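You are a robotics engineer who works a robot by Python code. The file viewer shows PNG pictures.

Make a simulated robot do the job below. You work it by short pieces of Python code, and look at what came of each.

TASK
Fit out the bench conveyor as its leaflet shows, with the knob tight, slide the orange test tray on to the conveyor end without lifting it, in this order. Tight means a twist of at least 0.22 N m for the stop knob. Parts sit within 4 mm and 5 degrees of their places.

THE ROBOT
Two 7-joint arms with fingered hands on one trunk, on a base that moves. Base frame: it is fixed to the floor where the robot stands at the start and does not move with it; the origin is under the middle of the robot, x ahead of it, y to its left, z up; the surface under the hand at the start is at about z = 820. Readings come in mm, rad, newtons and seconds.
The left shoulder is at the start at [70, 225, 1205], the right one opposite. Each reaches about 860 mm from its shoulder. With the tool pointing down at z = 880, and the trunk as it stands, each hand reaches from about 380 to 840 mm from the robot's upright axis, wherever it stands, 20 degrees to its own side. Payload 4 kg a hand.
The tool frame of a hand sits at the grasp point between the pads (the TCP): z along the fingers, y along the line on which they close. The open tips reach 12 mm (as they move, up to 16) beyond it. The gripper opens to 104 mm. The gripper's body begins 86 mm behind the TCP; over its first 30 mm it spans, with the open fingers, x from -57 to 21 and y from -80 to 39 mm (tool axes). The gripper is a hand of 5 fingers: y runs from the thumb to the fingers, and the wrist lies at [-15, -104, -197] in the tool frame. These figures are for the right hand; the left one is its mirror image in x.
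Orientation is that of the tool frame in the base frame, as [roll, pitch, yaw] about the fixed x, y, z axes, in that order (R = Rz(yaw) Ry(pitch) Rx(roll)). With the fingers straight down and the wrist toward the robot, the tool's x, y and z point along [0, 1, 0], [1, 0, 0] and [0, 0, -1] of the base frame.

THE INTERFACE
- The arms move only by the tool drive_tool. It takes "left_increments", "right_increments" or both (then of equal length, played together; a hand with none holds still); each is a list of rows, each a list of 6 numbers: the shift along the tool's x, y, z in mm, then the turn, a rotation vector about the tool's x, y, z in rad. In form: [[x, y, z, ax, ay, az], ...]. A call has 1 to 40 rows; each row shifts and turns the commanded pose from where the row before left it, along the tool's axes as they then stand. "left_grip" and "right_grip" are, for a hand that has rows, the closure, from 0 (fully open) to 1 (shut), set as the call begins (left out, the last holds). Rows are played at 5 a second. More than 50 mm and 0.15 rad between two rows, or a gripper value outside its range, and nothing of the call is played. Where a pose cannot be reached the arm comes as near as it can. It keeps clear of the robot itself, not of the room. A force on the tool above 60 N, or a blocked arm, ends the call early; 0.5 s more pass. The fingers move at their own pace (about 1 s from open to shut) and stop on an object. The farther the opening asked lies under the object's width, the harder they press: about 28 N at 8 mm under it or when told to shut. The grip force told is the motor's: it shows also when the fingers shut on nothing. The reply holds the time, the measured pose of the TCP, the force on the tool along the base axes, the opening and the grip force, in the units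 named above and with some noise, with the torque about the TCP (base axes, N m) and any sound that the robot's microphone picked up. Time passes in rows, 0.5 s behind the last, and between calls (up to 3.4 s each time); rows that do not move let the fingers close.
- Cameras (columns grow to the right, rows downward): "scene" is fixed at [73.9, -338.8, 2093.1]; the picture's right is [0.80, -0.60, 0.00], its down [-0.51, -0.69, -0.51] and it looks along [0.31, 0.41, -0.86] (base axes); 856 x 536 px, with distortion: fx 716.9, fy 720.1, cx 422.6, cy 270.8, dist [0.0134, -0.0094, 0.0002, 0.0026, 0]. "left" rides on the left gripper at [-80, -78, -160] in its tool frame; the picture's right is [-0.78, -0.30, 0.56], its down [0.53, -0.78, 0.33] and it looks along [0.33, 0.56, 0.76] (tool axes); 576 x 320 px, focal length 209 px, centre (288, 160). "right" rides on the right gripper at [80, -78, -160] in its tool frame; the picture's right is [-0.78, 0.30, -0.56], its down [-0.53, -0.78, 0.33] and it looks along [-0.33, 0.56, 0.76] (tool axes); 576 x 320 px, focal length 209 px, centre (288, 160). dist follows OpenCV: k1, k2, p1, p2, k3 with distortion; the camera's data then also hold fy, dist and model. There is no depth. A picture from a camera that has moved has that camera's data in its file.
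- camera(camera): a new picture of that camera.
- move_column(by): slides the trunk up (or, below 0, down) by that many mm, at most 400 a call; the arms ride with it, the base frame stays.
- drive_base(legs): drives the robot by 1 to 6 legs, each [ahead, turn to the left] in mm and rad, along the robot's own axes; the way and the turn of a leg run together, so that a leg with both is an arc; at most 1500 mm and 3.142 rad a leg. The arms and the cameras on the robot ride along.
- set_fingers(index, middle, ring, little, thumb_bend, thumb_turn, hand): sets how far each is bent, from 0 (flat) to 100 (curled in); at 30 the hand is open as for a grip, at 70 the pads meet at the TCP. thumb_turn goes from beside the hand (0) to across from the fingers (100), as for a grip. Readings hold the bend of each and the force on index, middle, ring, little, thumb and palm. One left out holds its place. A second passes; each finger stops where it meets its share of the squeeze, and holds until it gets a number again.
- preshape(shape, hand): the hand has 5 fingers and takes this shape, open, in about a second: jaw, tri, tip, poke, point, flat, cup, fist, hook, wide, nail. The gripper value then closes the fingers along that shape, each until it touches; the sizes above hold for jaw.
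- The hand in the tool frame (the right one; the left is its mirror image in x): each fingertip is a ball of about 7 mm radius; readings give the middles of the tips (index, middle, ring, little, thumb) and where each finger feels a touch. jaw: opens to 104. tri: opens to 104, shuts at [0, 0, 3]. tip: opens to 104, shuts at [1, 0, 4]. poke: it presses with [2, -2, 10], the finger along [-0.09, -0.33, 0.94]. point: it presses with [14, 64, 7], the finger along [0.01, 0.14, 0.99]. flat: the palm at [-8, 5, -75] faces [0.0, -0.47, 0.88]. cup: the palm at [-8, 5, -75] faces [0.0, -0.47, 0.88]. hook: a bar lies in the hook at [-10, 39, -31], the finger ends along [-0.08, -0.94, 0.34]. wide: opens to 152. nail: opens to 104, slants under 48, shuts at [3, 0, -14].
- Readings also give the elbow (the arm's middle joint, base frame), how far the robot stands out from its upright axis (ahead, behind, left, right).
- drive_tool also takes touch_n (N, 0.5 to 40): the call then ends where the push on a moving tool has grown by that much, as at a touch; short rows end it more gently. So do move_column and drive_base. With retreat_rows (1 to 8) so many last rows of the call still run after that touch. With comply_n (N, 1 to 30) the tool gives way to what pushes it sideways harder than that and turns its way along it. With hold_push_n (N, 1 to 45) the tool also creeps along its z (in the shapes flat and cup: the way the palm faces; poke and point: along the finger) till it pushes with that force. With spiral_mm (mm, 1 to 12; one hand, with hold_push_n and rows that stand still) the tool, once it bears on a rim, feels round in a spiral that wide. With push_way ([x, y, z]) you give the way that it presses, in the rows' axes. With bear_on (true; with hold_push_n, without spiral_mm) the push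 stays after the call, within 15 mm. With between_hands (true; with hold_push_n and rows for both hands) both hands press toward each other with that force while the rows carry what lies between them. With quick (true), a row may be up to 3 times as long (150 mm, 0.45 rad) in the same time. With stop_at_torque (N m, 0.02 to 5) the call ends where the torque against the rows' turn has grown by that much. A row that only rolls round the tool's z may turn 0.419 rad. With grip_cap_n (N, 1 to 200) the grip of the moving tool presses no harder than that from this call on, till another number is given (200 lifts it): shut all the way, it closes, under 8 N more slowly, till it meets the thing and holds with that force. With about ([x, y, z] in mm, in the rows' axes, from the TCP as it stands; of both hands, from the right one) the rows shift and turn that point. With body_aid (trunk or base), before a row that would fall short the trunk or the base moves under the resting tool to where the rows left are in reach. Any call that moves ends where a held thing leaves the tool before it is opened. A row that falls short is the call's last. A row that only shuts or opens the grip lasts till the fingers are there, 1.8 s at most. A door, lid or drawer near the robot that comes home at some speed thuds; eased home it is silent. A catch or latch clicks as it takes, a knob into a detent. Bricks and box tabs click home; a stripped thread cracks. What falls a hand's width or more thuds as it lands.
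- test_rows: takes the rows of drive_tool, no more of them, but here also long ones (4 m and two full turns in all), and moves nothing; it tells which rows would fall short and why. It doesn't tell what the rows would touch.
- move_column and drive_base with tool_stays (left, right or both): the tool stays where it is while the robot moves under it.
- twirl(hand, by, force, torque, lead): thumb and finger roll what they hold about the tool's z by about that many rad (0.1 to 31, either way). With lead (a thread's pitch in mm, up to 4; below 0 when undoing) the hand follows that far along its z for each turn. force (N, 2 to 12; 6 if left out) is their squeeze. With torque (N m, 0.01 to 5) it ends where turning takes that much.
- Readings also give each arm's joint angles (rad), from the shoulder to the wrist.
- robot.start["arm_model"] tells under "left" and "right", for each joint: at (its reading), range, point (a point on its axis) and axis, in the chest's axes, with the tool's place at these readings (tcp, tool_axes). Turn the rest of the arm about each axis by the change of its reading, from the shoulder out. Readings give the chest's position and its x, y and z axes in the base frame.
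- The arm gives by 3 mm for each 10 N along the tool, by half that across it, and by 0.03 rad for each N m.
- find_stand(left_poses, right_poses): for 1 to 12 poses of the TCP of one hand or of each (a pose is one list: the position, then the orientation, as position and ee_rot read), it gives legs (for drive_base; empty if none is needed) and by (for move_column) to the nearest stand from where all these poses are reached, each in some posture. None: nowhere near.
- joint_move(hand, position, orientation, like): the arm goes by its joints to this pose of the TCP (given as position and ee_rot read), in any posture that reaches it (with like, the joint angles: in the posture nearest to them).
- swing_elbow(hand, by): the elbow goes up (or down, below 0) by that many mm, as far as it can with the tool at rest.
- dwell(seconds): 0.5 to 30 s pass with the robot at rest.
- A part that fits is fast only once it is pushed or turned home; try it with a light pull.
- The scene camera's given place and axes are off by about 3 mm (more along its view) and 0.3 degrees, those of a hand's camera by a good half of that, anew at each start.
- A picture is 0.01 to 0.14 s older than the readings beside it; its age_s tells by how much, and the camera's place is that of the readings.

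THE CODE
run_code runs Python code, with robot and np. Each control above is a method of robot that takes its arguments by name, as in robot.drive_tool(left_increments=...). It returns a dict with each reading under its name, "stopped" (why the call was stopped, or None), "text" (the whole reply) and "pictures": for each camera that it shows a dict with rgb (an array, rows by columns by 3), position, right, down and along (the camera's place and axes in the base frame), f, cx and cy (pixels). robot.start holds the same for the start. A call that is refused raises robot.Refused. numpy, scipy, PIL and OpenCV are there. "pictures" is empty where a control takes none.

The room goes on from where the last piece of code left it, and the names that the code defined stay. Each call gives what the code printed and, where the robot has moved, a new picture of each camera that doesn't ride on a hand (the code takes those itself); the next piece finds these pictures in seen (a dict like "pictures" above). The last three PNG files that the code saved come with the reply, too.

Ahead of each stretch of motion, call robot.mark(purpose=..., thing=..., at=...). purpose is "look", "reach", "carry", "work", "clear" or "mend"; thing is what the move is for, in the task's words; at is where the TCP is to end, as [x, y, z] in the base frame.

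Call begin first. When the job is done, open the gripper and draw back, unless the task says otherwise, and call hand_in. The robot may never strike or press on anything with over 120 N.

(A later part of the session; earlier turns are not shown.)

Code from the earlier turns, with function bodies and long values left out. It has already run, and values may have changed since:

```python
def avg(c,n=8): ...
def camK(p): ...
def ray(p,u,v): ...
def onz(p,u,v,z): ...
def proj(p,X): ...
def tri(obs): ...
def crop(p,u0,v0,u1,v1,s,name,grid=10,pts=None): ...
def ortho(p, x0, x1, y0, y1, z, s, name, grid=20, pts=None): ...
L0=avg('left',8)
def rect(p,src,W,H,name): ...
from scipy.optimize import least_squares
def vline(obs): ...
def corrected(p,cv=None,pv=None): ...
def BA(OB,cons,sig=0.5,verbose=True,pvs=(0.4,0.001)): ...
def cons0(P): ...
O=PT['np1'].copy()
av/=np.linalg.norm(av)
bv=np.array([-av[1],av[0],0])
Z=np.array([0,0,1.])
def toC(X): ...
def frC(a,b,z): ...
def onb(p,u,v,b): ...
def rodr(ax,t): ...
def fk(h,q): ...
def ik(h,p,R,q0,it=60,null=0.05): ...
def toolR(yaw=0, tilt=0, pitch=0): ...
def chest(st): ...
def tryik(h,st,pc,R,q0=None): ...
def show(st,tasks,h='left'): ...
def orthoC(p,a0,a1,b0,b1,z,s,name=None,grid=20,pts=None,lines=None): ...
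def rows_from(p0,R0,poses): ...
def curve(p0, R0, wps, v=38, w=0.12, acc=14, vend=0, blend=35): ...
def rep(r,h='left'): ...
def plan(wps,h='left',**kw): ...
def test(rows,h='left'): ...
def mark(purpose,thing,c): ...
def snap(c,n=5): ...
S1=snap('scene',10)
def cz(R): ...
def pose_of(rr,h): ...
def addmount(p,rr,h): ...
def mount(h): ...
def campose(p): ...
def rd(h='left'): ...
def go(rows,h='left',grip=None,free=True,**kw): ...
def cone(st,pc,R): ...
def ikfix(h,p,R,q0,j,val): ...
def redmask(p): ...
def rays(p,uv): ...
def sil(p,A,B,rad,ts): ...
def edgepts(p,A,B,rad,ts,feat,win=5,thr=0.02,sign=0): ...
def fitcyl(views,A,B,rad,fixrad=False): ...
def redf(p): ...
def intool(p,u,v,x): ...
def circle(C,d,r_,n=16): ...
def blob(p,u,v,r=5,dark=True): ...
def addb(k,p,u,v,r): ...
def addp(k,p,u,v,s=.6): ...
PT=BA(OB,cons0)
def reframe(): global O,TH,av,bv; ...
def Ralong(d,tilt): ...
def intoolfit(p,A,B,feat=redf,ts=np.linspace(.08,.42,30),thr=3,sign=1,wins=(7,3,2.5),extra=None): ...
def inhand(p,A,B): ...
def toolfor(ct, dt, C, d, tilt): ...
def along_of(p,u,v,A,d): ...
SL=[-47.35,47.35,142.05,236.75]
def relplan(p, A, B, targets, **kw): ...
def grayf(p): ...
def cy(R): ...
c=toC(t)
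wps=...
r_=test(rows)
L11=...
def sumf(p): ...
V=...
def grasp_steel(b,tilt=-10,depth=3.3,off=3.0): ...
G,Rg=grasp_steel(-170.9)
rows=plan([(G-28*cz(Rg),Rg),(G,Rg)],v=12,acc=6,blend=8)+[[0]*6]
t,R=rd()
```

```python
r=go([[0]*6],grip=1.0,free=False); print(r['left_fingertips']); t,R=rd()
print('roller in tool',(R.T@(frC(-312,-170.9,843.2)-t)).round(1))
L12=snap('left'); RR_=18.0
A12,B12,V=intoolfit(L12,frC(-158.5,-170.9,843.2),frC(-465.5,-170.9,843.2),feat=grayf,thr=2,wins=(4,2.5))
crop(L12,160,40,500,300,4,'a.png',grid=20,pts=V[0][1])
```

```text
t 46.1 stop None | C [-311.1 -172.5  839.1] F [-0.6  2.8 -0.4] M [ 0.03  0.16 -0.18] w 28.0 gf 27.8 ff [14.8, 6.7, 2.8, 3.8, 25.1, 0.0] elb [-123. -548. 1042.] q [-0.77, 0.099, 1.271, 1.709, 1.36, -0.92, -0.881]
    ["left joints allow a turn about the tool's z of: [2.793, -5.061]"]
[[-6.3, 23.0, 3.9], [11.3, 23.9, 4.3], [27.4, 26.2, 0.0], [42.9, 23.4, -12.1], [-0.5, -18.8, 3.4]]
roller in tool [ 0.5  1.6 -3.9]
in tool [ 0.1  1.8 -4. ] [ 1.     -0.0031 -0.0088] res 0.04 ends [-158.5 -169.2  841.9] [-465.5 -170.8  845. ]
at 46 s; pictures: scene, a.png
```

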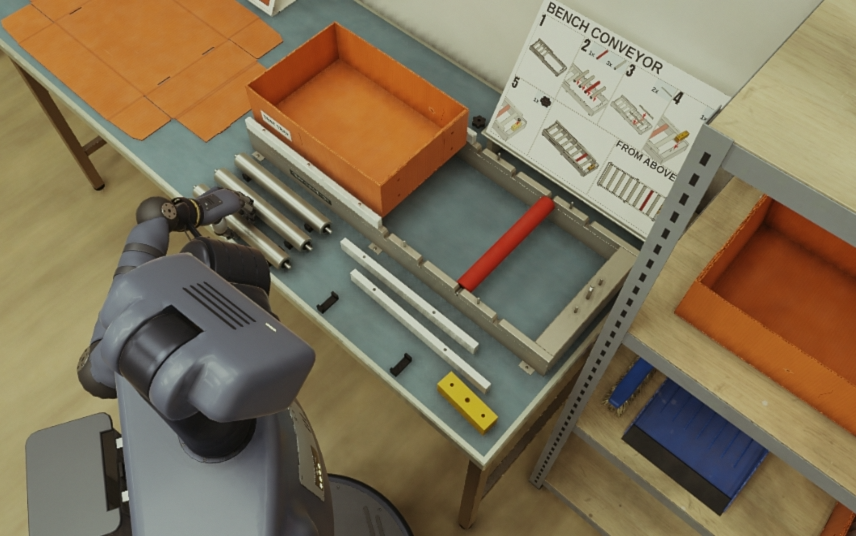

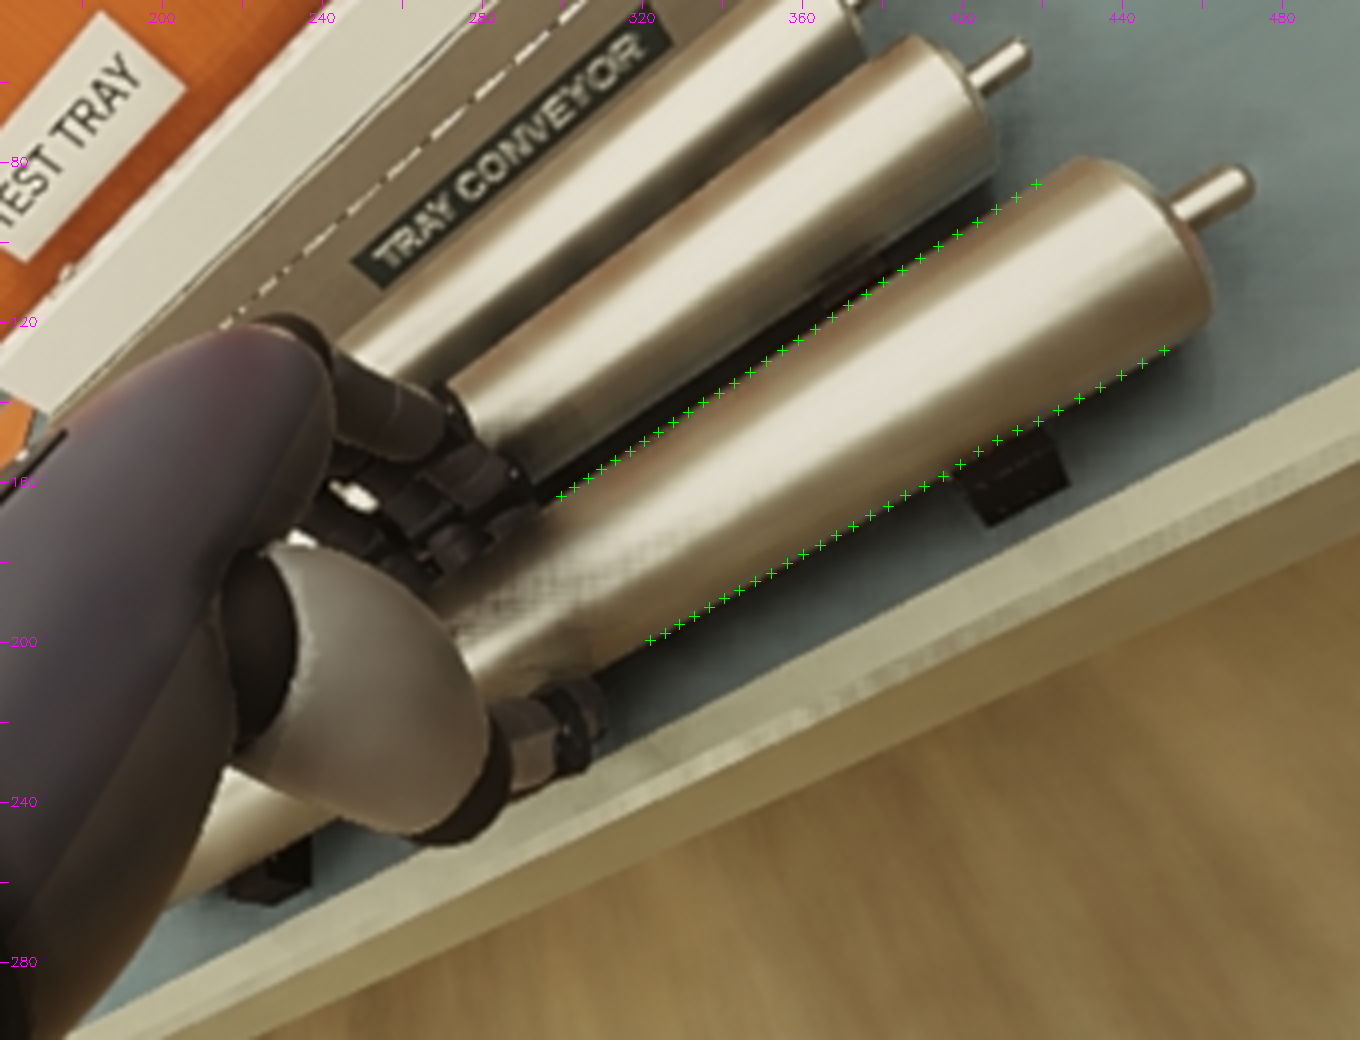

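```python
BOX={'tray':(-467,-78,19,280,893,1001),'nstrip':(-445,-67,-8,8,820,922),'fstrip':(-445,-67,287,304,820,922),'nrail':(-470,360,-8,8,820,892),'frail':(-470,360,287,304,820,892),
'np1':(-3,3,-3,3,880,910),'np2':(186,192,-3,3,880,910),'fp1':(-3,3,292,298,880,910),'fp2':(186,192,292,298,880,910),'end':(316,358,0,295,820,892),'stud':(333,341,143,152,890,935),'shelf':(408,1300,55,500,0,1505),'table':(-1100,390,-215,505,780,821),'wall':(-1500,1500,503,600,0,2000),
'red':(124,160,8,287,859,895)}
def bdist(B,X):
    lo=np.array(B[0::2],float);hi=np.array(B[1::2],float); d=np.maximum(lo-X,X-hi)
    return np.linalg.norm(np.maximum(d,0),axis=-1)+np.minimum(d.max(-1),0)
def leafdist(X):
    s=np.array([.5,.866]); rel=np.stack([X[:,1]-315,X[:,2]-911],1); u=rel@s; n=rel@np.array([.866,-.5])
    return bdist((-66,372,0,12,-10,330),np.stack([X[:,0],n,u],1))
def handsph(w=30):
    h=w/2+7; S=[]
    for x,xm,dz in [(-6,-13,0),(11,8,0),(28,28,-4),(43,47,-16)]:
        S+=[(x,h,4+dz,6.5),(x*.8+xm*.2,h+9,-7+dz,8),((x+xm)/2,h*.75+22,-33+dz*.6,9),((x+xm)/2,h*.4+25,-55,10),(xm,27,-78,13)]
    S+=[(0,-h,3,6.5),(0,-h-6,-5,8.5),(0,-h*.9-12,-22,10),(0,-h*.75-22,-42,13),(2,-h*.4-30,-68,20),(8,-45,-95,28),(0,-5,-98,24),(32,-5,-98,24),(15,-35,-118,32),(15,-60,-140,38),(15,-80,-165,42),(15,-104,-197,46),(-80,-78,-160,26),(-45,-85,-170,15)]
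    return np.array(S,float)
def clearance(poses,w=30,held=None,skip=(),lim=25,show=True):
    S=handsph(w); out={}
    for nm,Q in [('hand',S)]+([('held',np.array(held,float))] if held is not None else []):
        for i,(p,R) in enumerate(poses):
            W=p+Q[:,:3]@R.T; X=np.stack([(W-O)@av,(W-O)@bv,W[:,2]],1)
            ds={k:bdist(B,X)-Q[:,3] for k,B in BOX.items() if k not in skip}; ds['leaf']=leafdist(X)-Q[:,3]
            for k,d in ds.items():
                if d.min()<out.get((nm,k),(lim,))[0]: out[(nm,k)]=(round(d.min(),1),i,Q[d.argmin(),:3].round().tolist())
    if show:
        for k,v in out.items(): print('  ',k,v)
    return out
def rodsph(ct,dt): return [tuple(ct+s*dt)+(18,) for s in np.linspace(-125,125,18)]+[tuple(ct+s*dt)+(4,) for s in (-150,-143,143,150)]
def planp(wps,h='left',**kw):
    p0,R0=rd(h); ps=curve(p0,R0,[(frC(*a),b) for a,b in wps],**kw); return rows_from(p0,R0,ps),ps
def dirC(yaw): return -np.cos(np.radians(yaw))*av-np.sin(np.radians(yaw))*bv   # tool x for that yaw
ct=np.array([0,1.3,-4.]); dt=np.array([.997,-.05,.045]); dt/=np.linalg.norm(dt)
t,R=rd(); c=toC(t)
wps=[(c+[0,-1,48],R)]+[toolfor(ct,dt,C,dirC(y),tl) for C,y,tl in [((-230,-125,948),-2,0),((-60,-85,952),-4,15),((95,-45,952),-20,25),((70,65,950),-62,36),((-20,147.6,942),-90,46),((-40,147.6,920),-90,48)]]
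rows,ps=planp(wps,v=42,w=.12,acc=10); rows+=[[0]*6]
clearance(ps[2:],held=rodsph(ct,dt)); r_=test(rows)
sh=toC(rodr(Z,-.328)@[69.8,224.8,0]+[0,0,1280]); print([int(np.linalg.norm(toC(p+R@[15,-104,-197])-sh)) for p,R in ps])
```

```text
('hand', 'tray') (np.float64(10.7), 25, [0.0, -28.0, -5.0])
   ('held', 'nstrip') (np.float64(12.7), 25, [-125.0, 8.0, -10.0])
   ('held', 'tray') (np.float64(19.7), 11, [150.0, -6.0, 3.0])
   ('held', 'np1') (np.float64(16.7), 22, [-125.0, 8.0, -10.0])
   ('held', 'fp1') (np.float64(21.5), 23, [125.0, -5.0, 2.0])
   ('held', 'leaf') (np.float64(15.6), 25, [150.0, -6.0, 3.0])
   ('held', 'fstrip') (np.float64(12.6), 25, [125.0, -5.0, 2.0])
   ('held', 'nrail') (np.float64(13.6), 25, [-125.0, 8.0, -10.0])
   ('held', 'frail') (np.float64(13.5), 25, [125.0, -5.0, 2.0])
29 rows: every row is in reach
left fingertips at the last pose, as now bent (base frame): [[635.0, 358.0, 899.0], [652.0, 359.0, 899.0], [668.0, 357.0, 900.0], [685.0, 353.0, 910.0], [637.0, 386.0, 931.0]]
[448, 439, 424, 397, 367, 342, 320, 303, 293, 289, 294, 304, 320, 341, 364, 386, 408, 429, 449, 469, 488, 505, 521, 535, 548, 555, 558, 559]
at 46 s; pictures: scene
```

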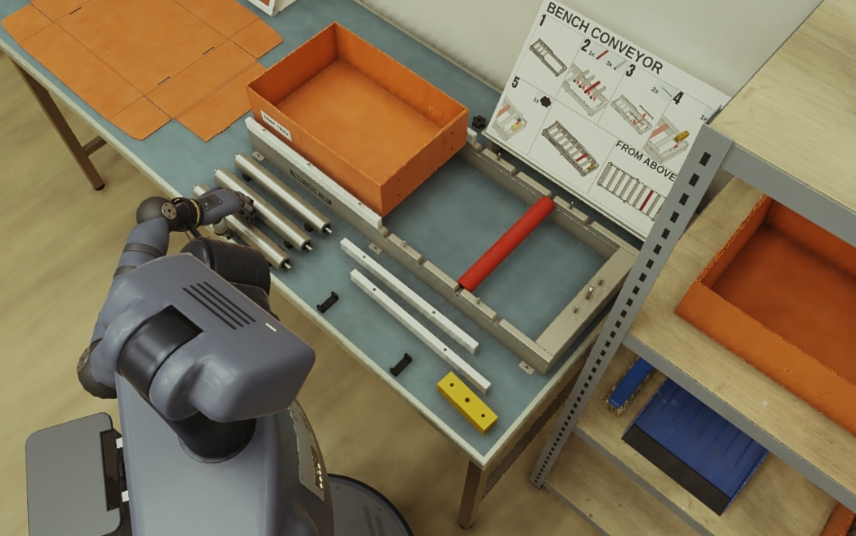

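```python
wps=[(c+[0,-1,48],R)]+[toolfor(ct,dt,C,dirC(y),tl) for C,y,tl in [((-230,-125,950),-2,0),((-60,-88,955),-3,15),((100,-48,955),-19,25),((75,65,952),-62,36),((-5,145,945),-89,46),((-33,146.5,927),-90,48)]]
rows,ps=planp(wps,v=42,w=.12,acc=10); rows+=[[0]*6]
clearance(ps[2:],held=rodsph(ct,dt)); r_=test(rows)
if 'every row' in r_['text']:
    mark('carry','steel roller',(SL[0],147.6,877))
    r=go(rows,free=False); print(r['left_fingertips'],wps[-1][0].round(1))
    L13=snap('left'); S13=snap('scene'); t,R=campose(L13)
    A,B,V=intoolfit(L13,t+R@(ct-153.5*dt),t+R@(ct+153.5*dt),feat=grayf,thr=2,wins=(12,6,3,2.5))
    crop(L13,0,0,576,320,3,'a.png',grid=20,pts=V[0][1]); crop(S13,360,100,560,280,6,'b.png')
```

```text
('hand', 'tray') (np.float64(17.7), 25, [0.0, -28.0, -5.0])
   ('held', 'nstrip') (np.float64(18.9), 25, [-125.0, 8.0, -10.0])
   ('held', 'np1') (np.float64(16.9), 23, [-125.0, 8.0, -10.0])
   ('held', 'fp1') (np.float64(20.2), 23, [125.0, -5.0, 2.0])
   ('held', 'fstrip') (np.float64(19.7), 25, [125.0, -5.0, 2.0])
   ('held', 'nrail') (np.float64(19.5), 25, [-125.0, 8.0, -10.0])
   ('held', 'frail') (np.float64(20.3), 25, [125.0, -5.0, 2.0])
   ('held', 'leaf') (np.float64(20.0), 25, [150.0, -6.0, 3.0])
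29 rows: every row is in reach
left fingertips at the last pose, as now bent (base frame): [[635.0, 350.0, 906.0], [652.0, 352.0, 905.0], [669.0, 350.0, 907.0], [686.0, 345.0, 917.0], [638.0, 378.0, 938.0]]
t 52.2 stop None | C [-39.2 146.9 926.6] F [ 0.   0.2 -4. ] M [-0.    0.04  0.  ] w 26.3 gf 28.2 ff [14.6, 7.6, 2.9, 2.2, 25.1, 0.0] elb [-108. -114. 1138.] q [0.759, 0.913, -0.628, 1.166, 0.89, -1.693, -1.1]
    ["left joints allow a turn about the tool's z of: [0.873, -3.665]"]
[[-6.3, 23.0, 3.9], [11.3, 23.9, 4.3], [27.8, 25.2, 0.2], [42.5, 21.6, -12.8], [-0.5, -18.8, 3.4]] [-36.8 146.7 925.3]
in tool [0.  4.8 2.9] [0.995  0.0048 0.0995] res 0.04 ends [-36.7  -7.2 933.6] [-39.9 300.2 908.8]
at 52 s; pictures: scene, a.png, b.png
```

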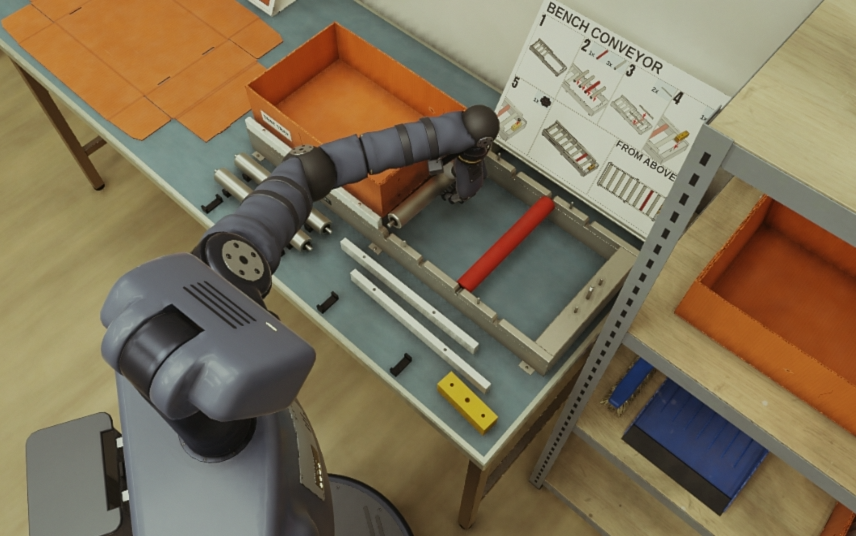

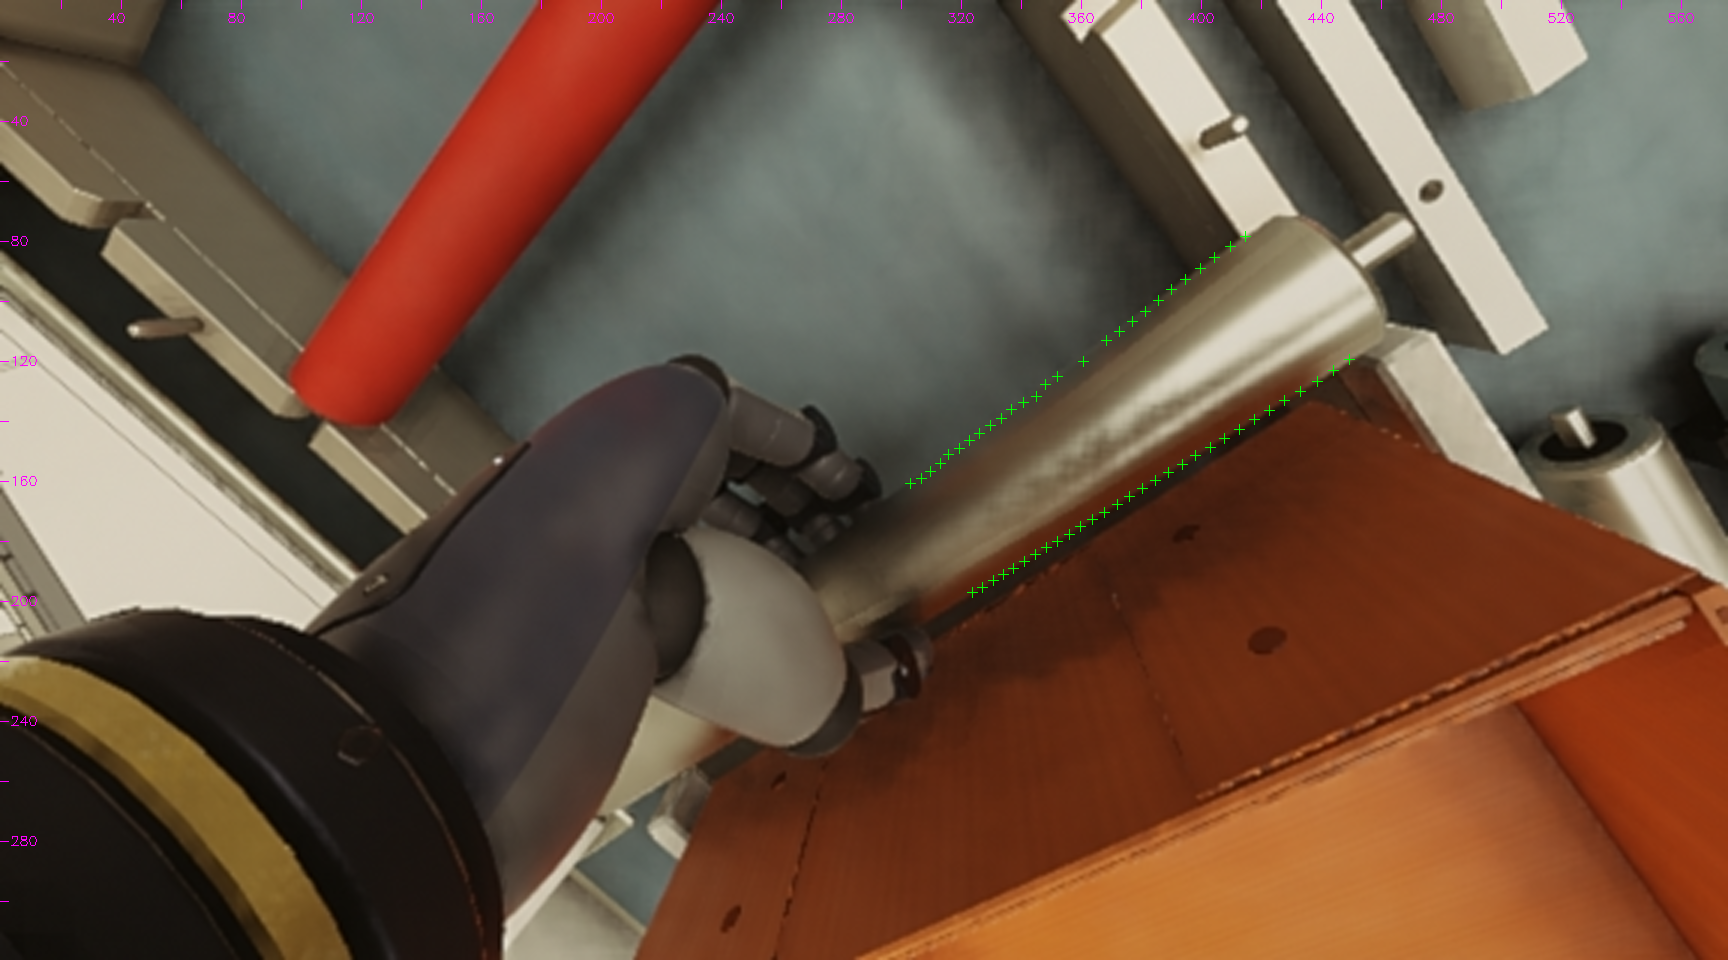

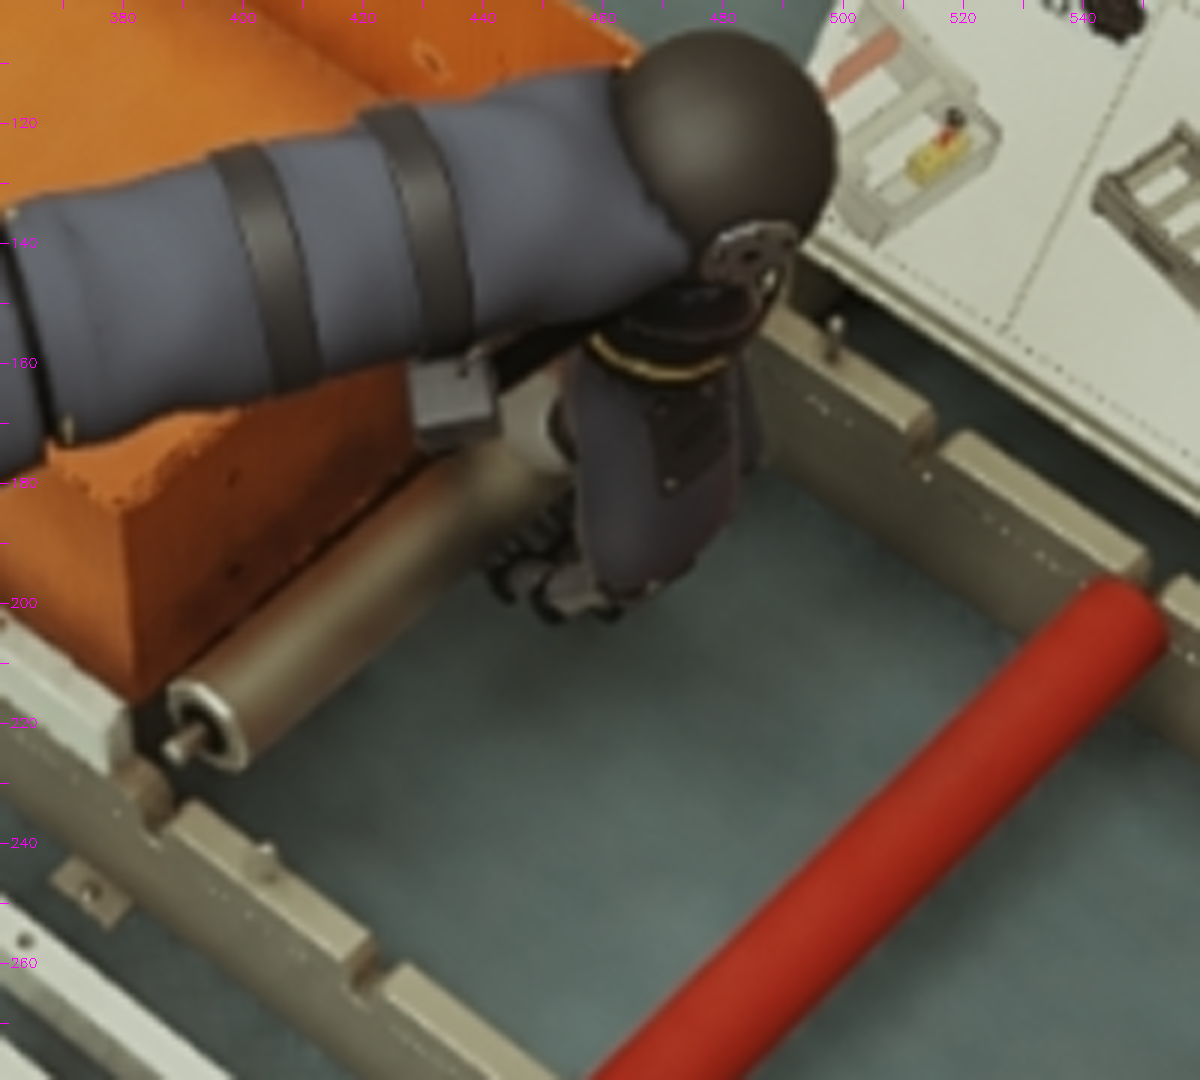

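```python
def rodfit(p,ct,dt,tips,edges=(),sc=(1,.5,1)):
    # near axle tip seen in pictures, edge points, and the grip centre as a prior
    t,R=campose(p)
    RRs=[(rays(corrected(q),pts),corrected(q)) for q,pts in edges if len(pts)]
    def un(x):
        C=t+R@(ct+x[:3]); d=R@(dt+[0,x[3],x[4]]); d/=np.linalg.norm(d); return C-153.5*d,C+153.5*d
    def f(x):
        a,b=un(x); res=[x[:3]/np.array(sc),x[3:]/.1]
        for q,u,v,end,s in tips: res.append((proj(corrected(q),b if end else a)[0]-[u,v])/s)
        dd=(b-a)/307
        for (c,w),q in RRs:
            n=np.cross(w,dd); n/=np.linalg.norm(n,axis=1)[:,None]
            res.append((np.abs(n@(a-c))-17.8)/(np.linalg.norm((a+b)/2-c)/q['f'])/.4/np.sqrt(len(w)/3))
        return np.concatenate(res)
    s=least_squares(f,np.zeros(5),loss='soft_l1',x_scale=[1,1,1,.01,.01]); a,b=un(s.x)
    print('ends',toC(a).round(1),toC(b).round(1),'in tool',(ct+s.x[:3]).round(1),(R.T@(b-a)/307).round(3),'res',s.fun[5:5+2*len(tips)].round(1),'cost %.1f'%s.cost)
    return a,b
print(toC(tri([(corrected(L13),467.5,74.5),(corrected(S13),388.6,224.7)])[0]))
ct=np.array([0.3,1.6,-3.8])
A,B=rodfit(L13,ct,dt,[(L13,467.5,74.5,0,.6),(S13,388.6,224.7,0,.4)])
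eL=edgepts(L13,A,B,18,np.linspace(.08,.42,25),grayf,2.5,4,1); eS=edgepts(S13,A,B,18,np.linspace(.1,.4,15),sumf,2,4,1)
A,B=rodfit(L13,ct,dt,[(L13,467.5,74.5,0,.6),(S13,388.6,224.7,0,.4)],[(L13,eL),(S13,eS)])
d=(B-A)/307
crop(L13,190,50,490,290,5,'a.png',pts=proj(corrected(L13),[Y for Y,n in sil(corrected(L13),A,B,17.75,np.linspace(.05,.95,24))]+circle(A,d,3.5,8)+[PT['np1'],PT['A1'],PT['fp2']]))
crop(S13,375,170,455,245,14,'b.png',grid=5,pts=proj(corrected(S13),[Y for Y,n in sil(corrected(S13),A,B,17.75,np.linspace(.1,.5,8))]+circle(A+16.5*d,d,17.75,10)+[A]))
```

```text
[-35.96254969  -4.40772256 935.39396793]
ends [-36.2  -4.6 935.1] [-34.6 302.  920.8] in tool [ 2.3  1.6 -3.8] [ 0.998 -0.01   0.065] res [-0.  -0.2 -0.6  0. ] cost 1.6
ends [-36.3  -4.8 934.7] [-34.4 301.9 920.9] in tool [ 2.2  1.8 -3.7] [ 0.998 -0.011  0.063] res [-0.2 -0.4 -0.8  0.4] cost 5.6
at 52 s; pictures: a.png, b.png
```

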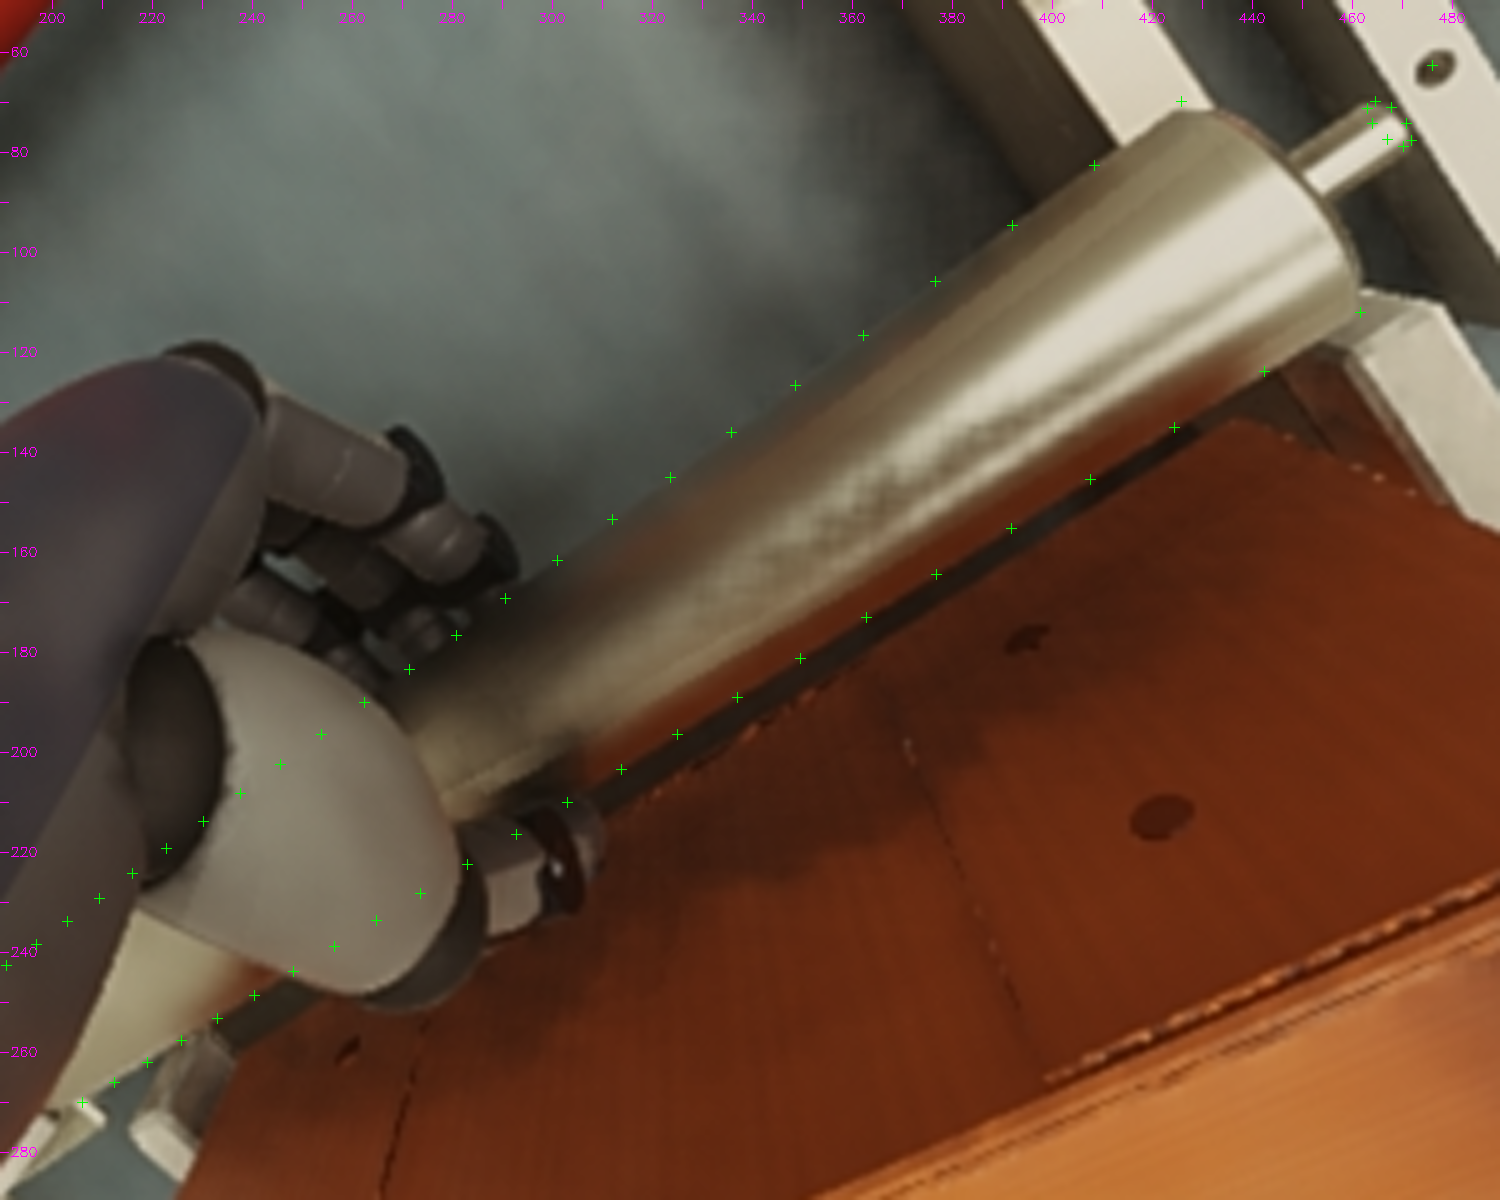

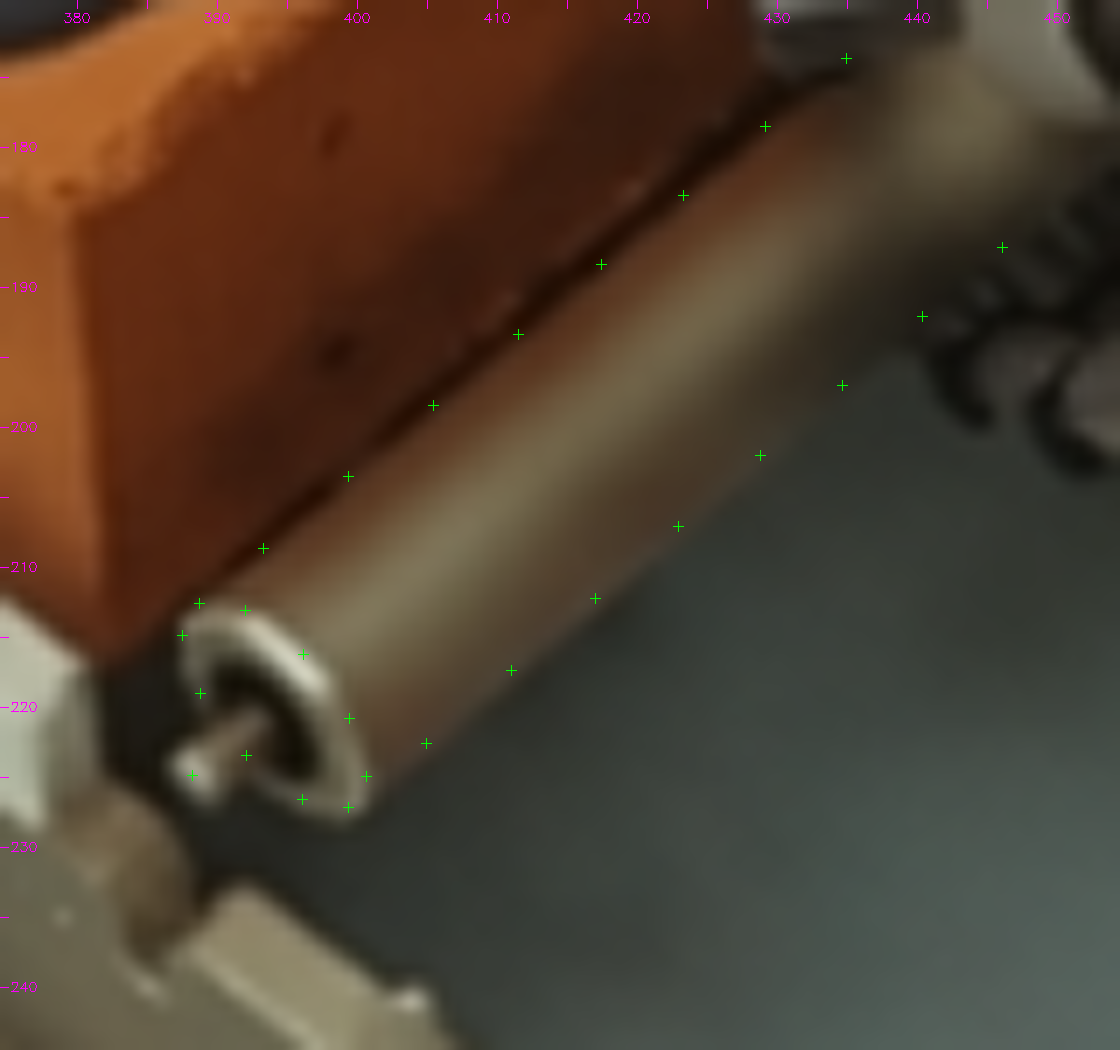

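```python
A13,B13=A,B
rows=relplan(L13,A,B,[((SL[0]+1,147.7,909),bv),((SL[0],147.7,895),bv),((SL[0],147.7,874),bv)],v=5,w=.02,acc=4,vend=3,blend=4)
print(len(rows))
r=go(rows,touch_n=4,free=False); print(r['left_fingertips'])
L14=snap('left'); S14=snap('scene'); t,R=campose(L14); ct,dt=inhand(L13,A,B)
print('pred',toC(t+R@(ct-153.5*dt)).round(1),toC(t+R@(ct+153.5*dt)).round(1))
crop(L14,0,0,576,320,3,'a.png',grid=20); crop(S14,360,100,560,280,6,'b.png')
```

```text
12
t 55.1 stop stopped in row 12 (left hand): the force on the tool changed by as much as was asked; the commanded pose now lies on the row's line, as far along as the tool got | C [-51.8 145.6 880.1] F [-1.5  0.1 -3.9] M [ 0.01 -0.04 -0.13] w 25.9 gf 28.0 ff [14.4, 6.6, 3.0, 3.9, 25.3, 0.1] elb [-115. -127. 1126.] q [0.667, 0.911, -0.628, 1.143, 0.866, -1.552, -1.096]
    ["left joints allow a turn about the tool's z of: [0.873, -3.316]", "stopped in row 12 (left hand): the force on the tool changed by as much as was asked; the commanded pose now lies on the row's line, as far along as the tool got"]
[[-7.1, 21.0, 3.8], [11.2, 22.7, 3.1], [28.7, 23.5, -0.4], [43.1, 21.3, -11.8], [1.2, -20.0, 2.9]]
pred [-48.6  -6.2 880.2] [-45.  300.8 879.2]
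at 55 s; pictures: scene, a.png, b.png
```

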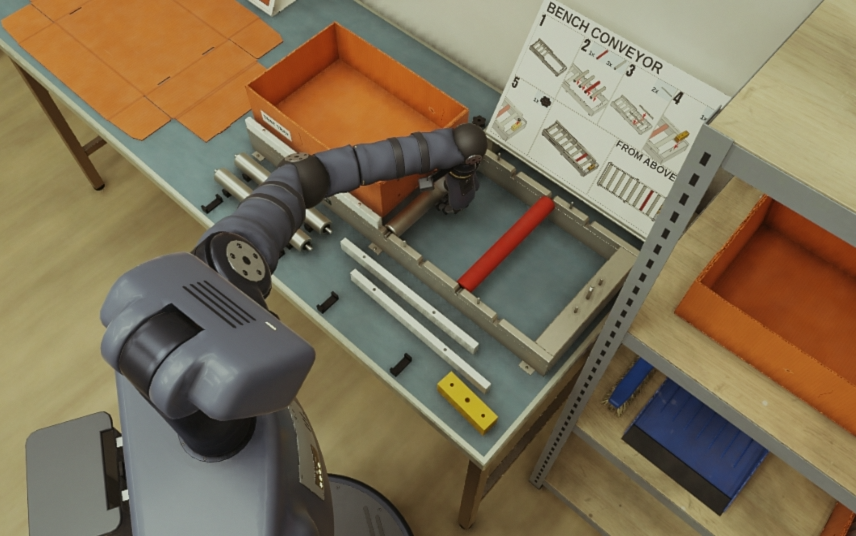

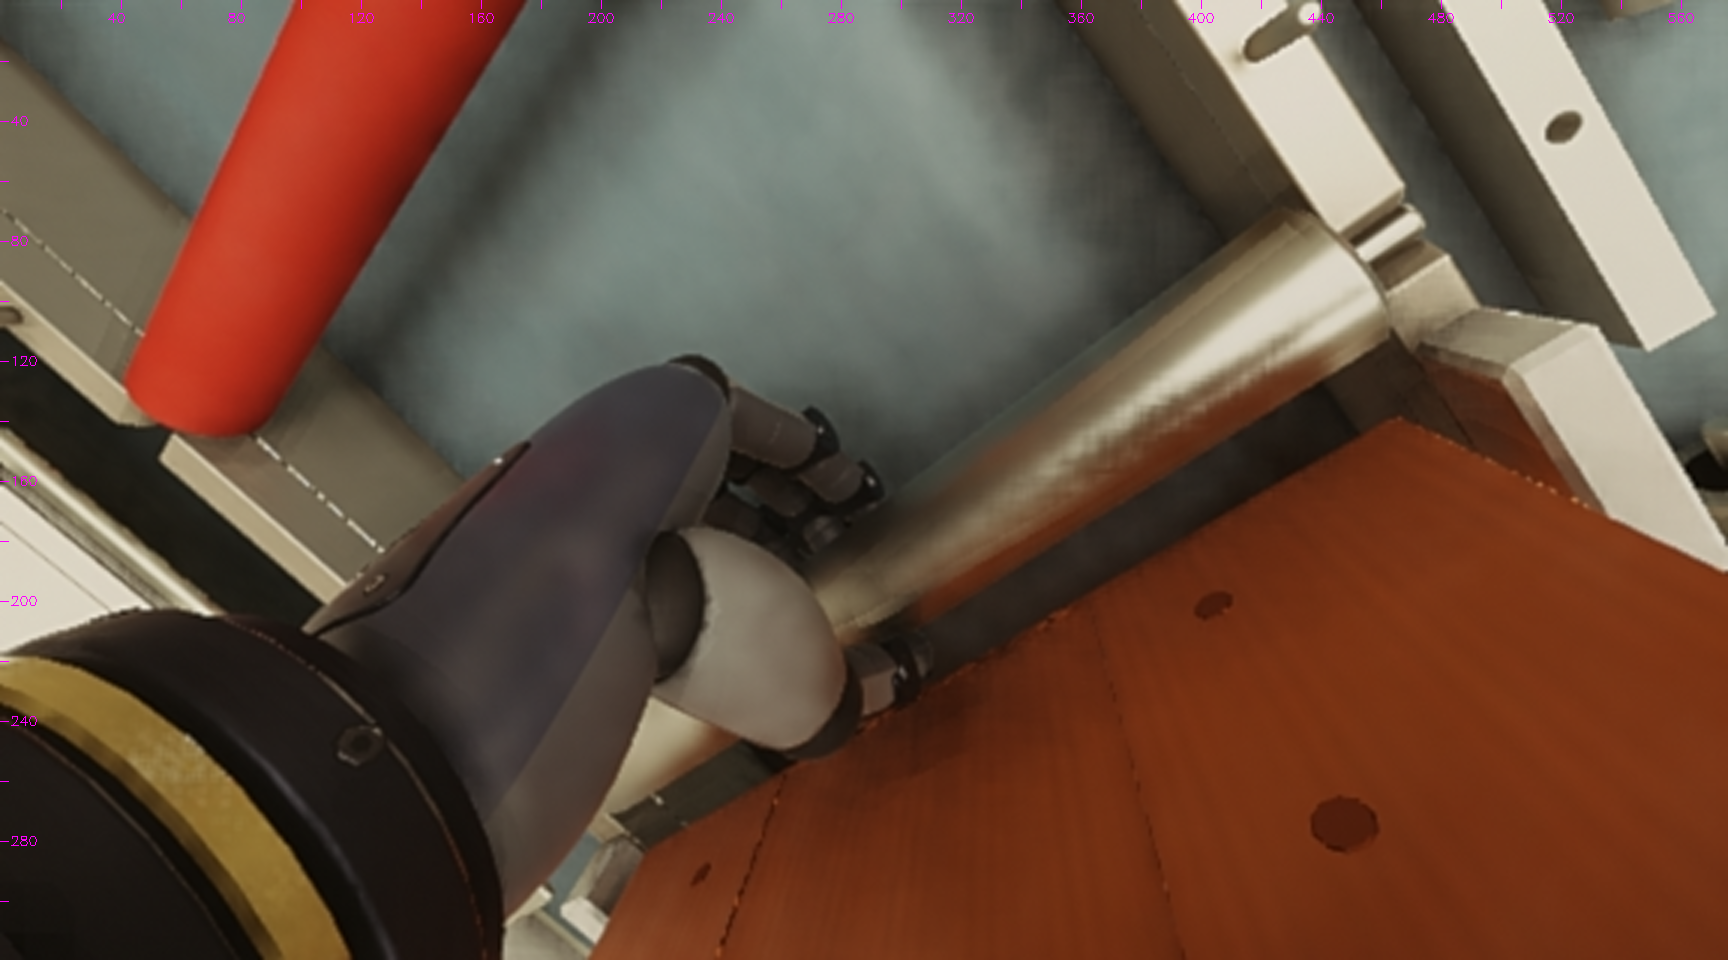

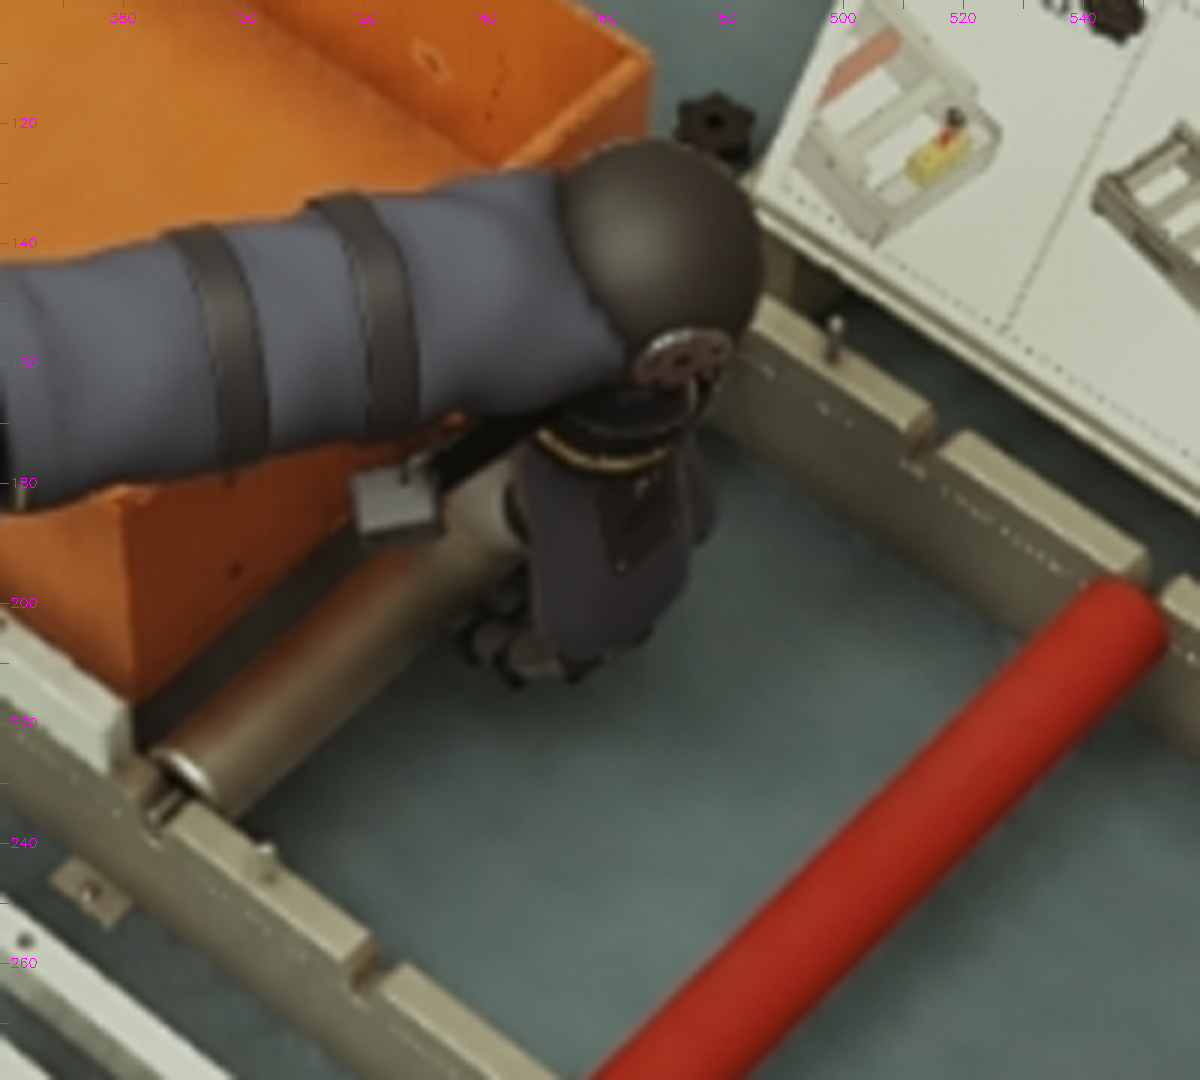

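```python
G,Rg=grasp_steel(-112.8,tilt=-13,depth=3.3,off=1.5)
t,R=rd(); c=toC(t)
mark('clear','steel roller',c-45*cz(R))
r=go([[0,3,0,0,0,0],[0,0,0,0,0,0],[0,0,-8,0,0,0],[0,0,-18,0,0,0],[0,0,-20,0,0,0]],grip=.605,free=False)
t,R=rd(); c=toC(t)
wps=[((15,100,945),toolR(-80,36)),((10,-40,960),toolR(-45,15)),((-170,-105,955),toolR(-10,-5)),(G-90*cz(Rg),Rg),(G-48*cz(Rg),Rg)]
rows,ps=planp(wps,v=42,w=.13,acc=12); rows+=[[0]*6]
clearance(ps,w=41); r_=test(rows)
if 'every row' in r_['text']:
    mark('reach','steel roller',G)
    r=go(rows); print(r['left_fingertips'], (G-48*cz(Rg)).round(1))
    L15=snap('left'); S15=snap('scene')
    A=frC(-465.5,-112.8,843.2);B=frC(-158.5,-112.8,843.2);rad=18
    for win in (3,2.5,2):
        V=[(S15,edgepts(S15,A,B,rad,np.linspace(.6,.78,20),grayf,win,2,1)),(L15,edgepts(L15,A,B,rad,np.linspace(.6,.93,30),grayf,win,2,1)),(L11,edgepts(L11,A,B,rad,np.linspace(.6,.92,20),grayf,win,2,1))]
        A,B,rad,e=fitcyl(V,A,B,rad)
    print(toC(A).round(1),toC(B).round(1),toC((A+B)/2).round(1),round(rad,2),round(e,2))
    crop(L15,0,0,576,320,3,'a.png',grid=20,pts=np.r_[V[1][1],proj(corrected(L15),[B])]); crop(S15,360,100,560,280,6,'b.png')
```

```text
t 56.7 stop None | C [-14.2 141.8 910.1] F [-0.2  0.1 -0.6] M [-0.03  0.01  0.01] w 40.6 gf 0.0 ff [0.1, 0.1, 0.0, 0.1, 0.0, 0.0] elb [-102. -120. 1128.] q [0.724, 0.88, -0.637, 1.211, 0.85, -1.651, -1.026]
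    ["left joints allow a turn about the tool's z of: [0.873, -3.491]"]
   ('hand', 'tray') (np.float64(12.4), 11, [45.0, 43.0, -43.0])
23 rows: every row is in reach
left fingertips at the last pose, as now bent (base frame): [[349.0, 578.0, 888.0], [346.0, 594.0, 888.0], [342.0, 611.0, 892.0], [338.0, 624.0, 904.0], [295.0, 573.0, 876.0]]
t 61.4 stop None | C [-311.1 -122.8  885. ] F [1.1 0.7 0.3] M [-0.03  0.01  0.02] w 40.8 gf 0.1 ff [0.1, 0.1, 0.0, 0.0, 0.1, 0.1] elb [-155. -527. 1058.] q [-0.803, 0.211, 1.246, 1.759, 1.346, -0.881, -0.714]
    ["left joints allow a turn about the tool's z of: [2.967, -4.887]"]
[[-5.8, 28.0, 3.8], [11.4, 27.5, 3.5], [28.4, 28.7, -0.6], [42.2, 30.0, -12.6], [0.5, -28.3, 3.0]] [-312.2 -124.3  886.4]
[-465.5 -112.5  842.8] [-158.5 -111.4  841.4] [-312.  -111.9  842.1] 17.77 0.18
at 61 s; pictures: scene, a.png, b.png
```

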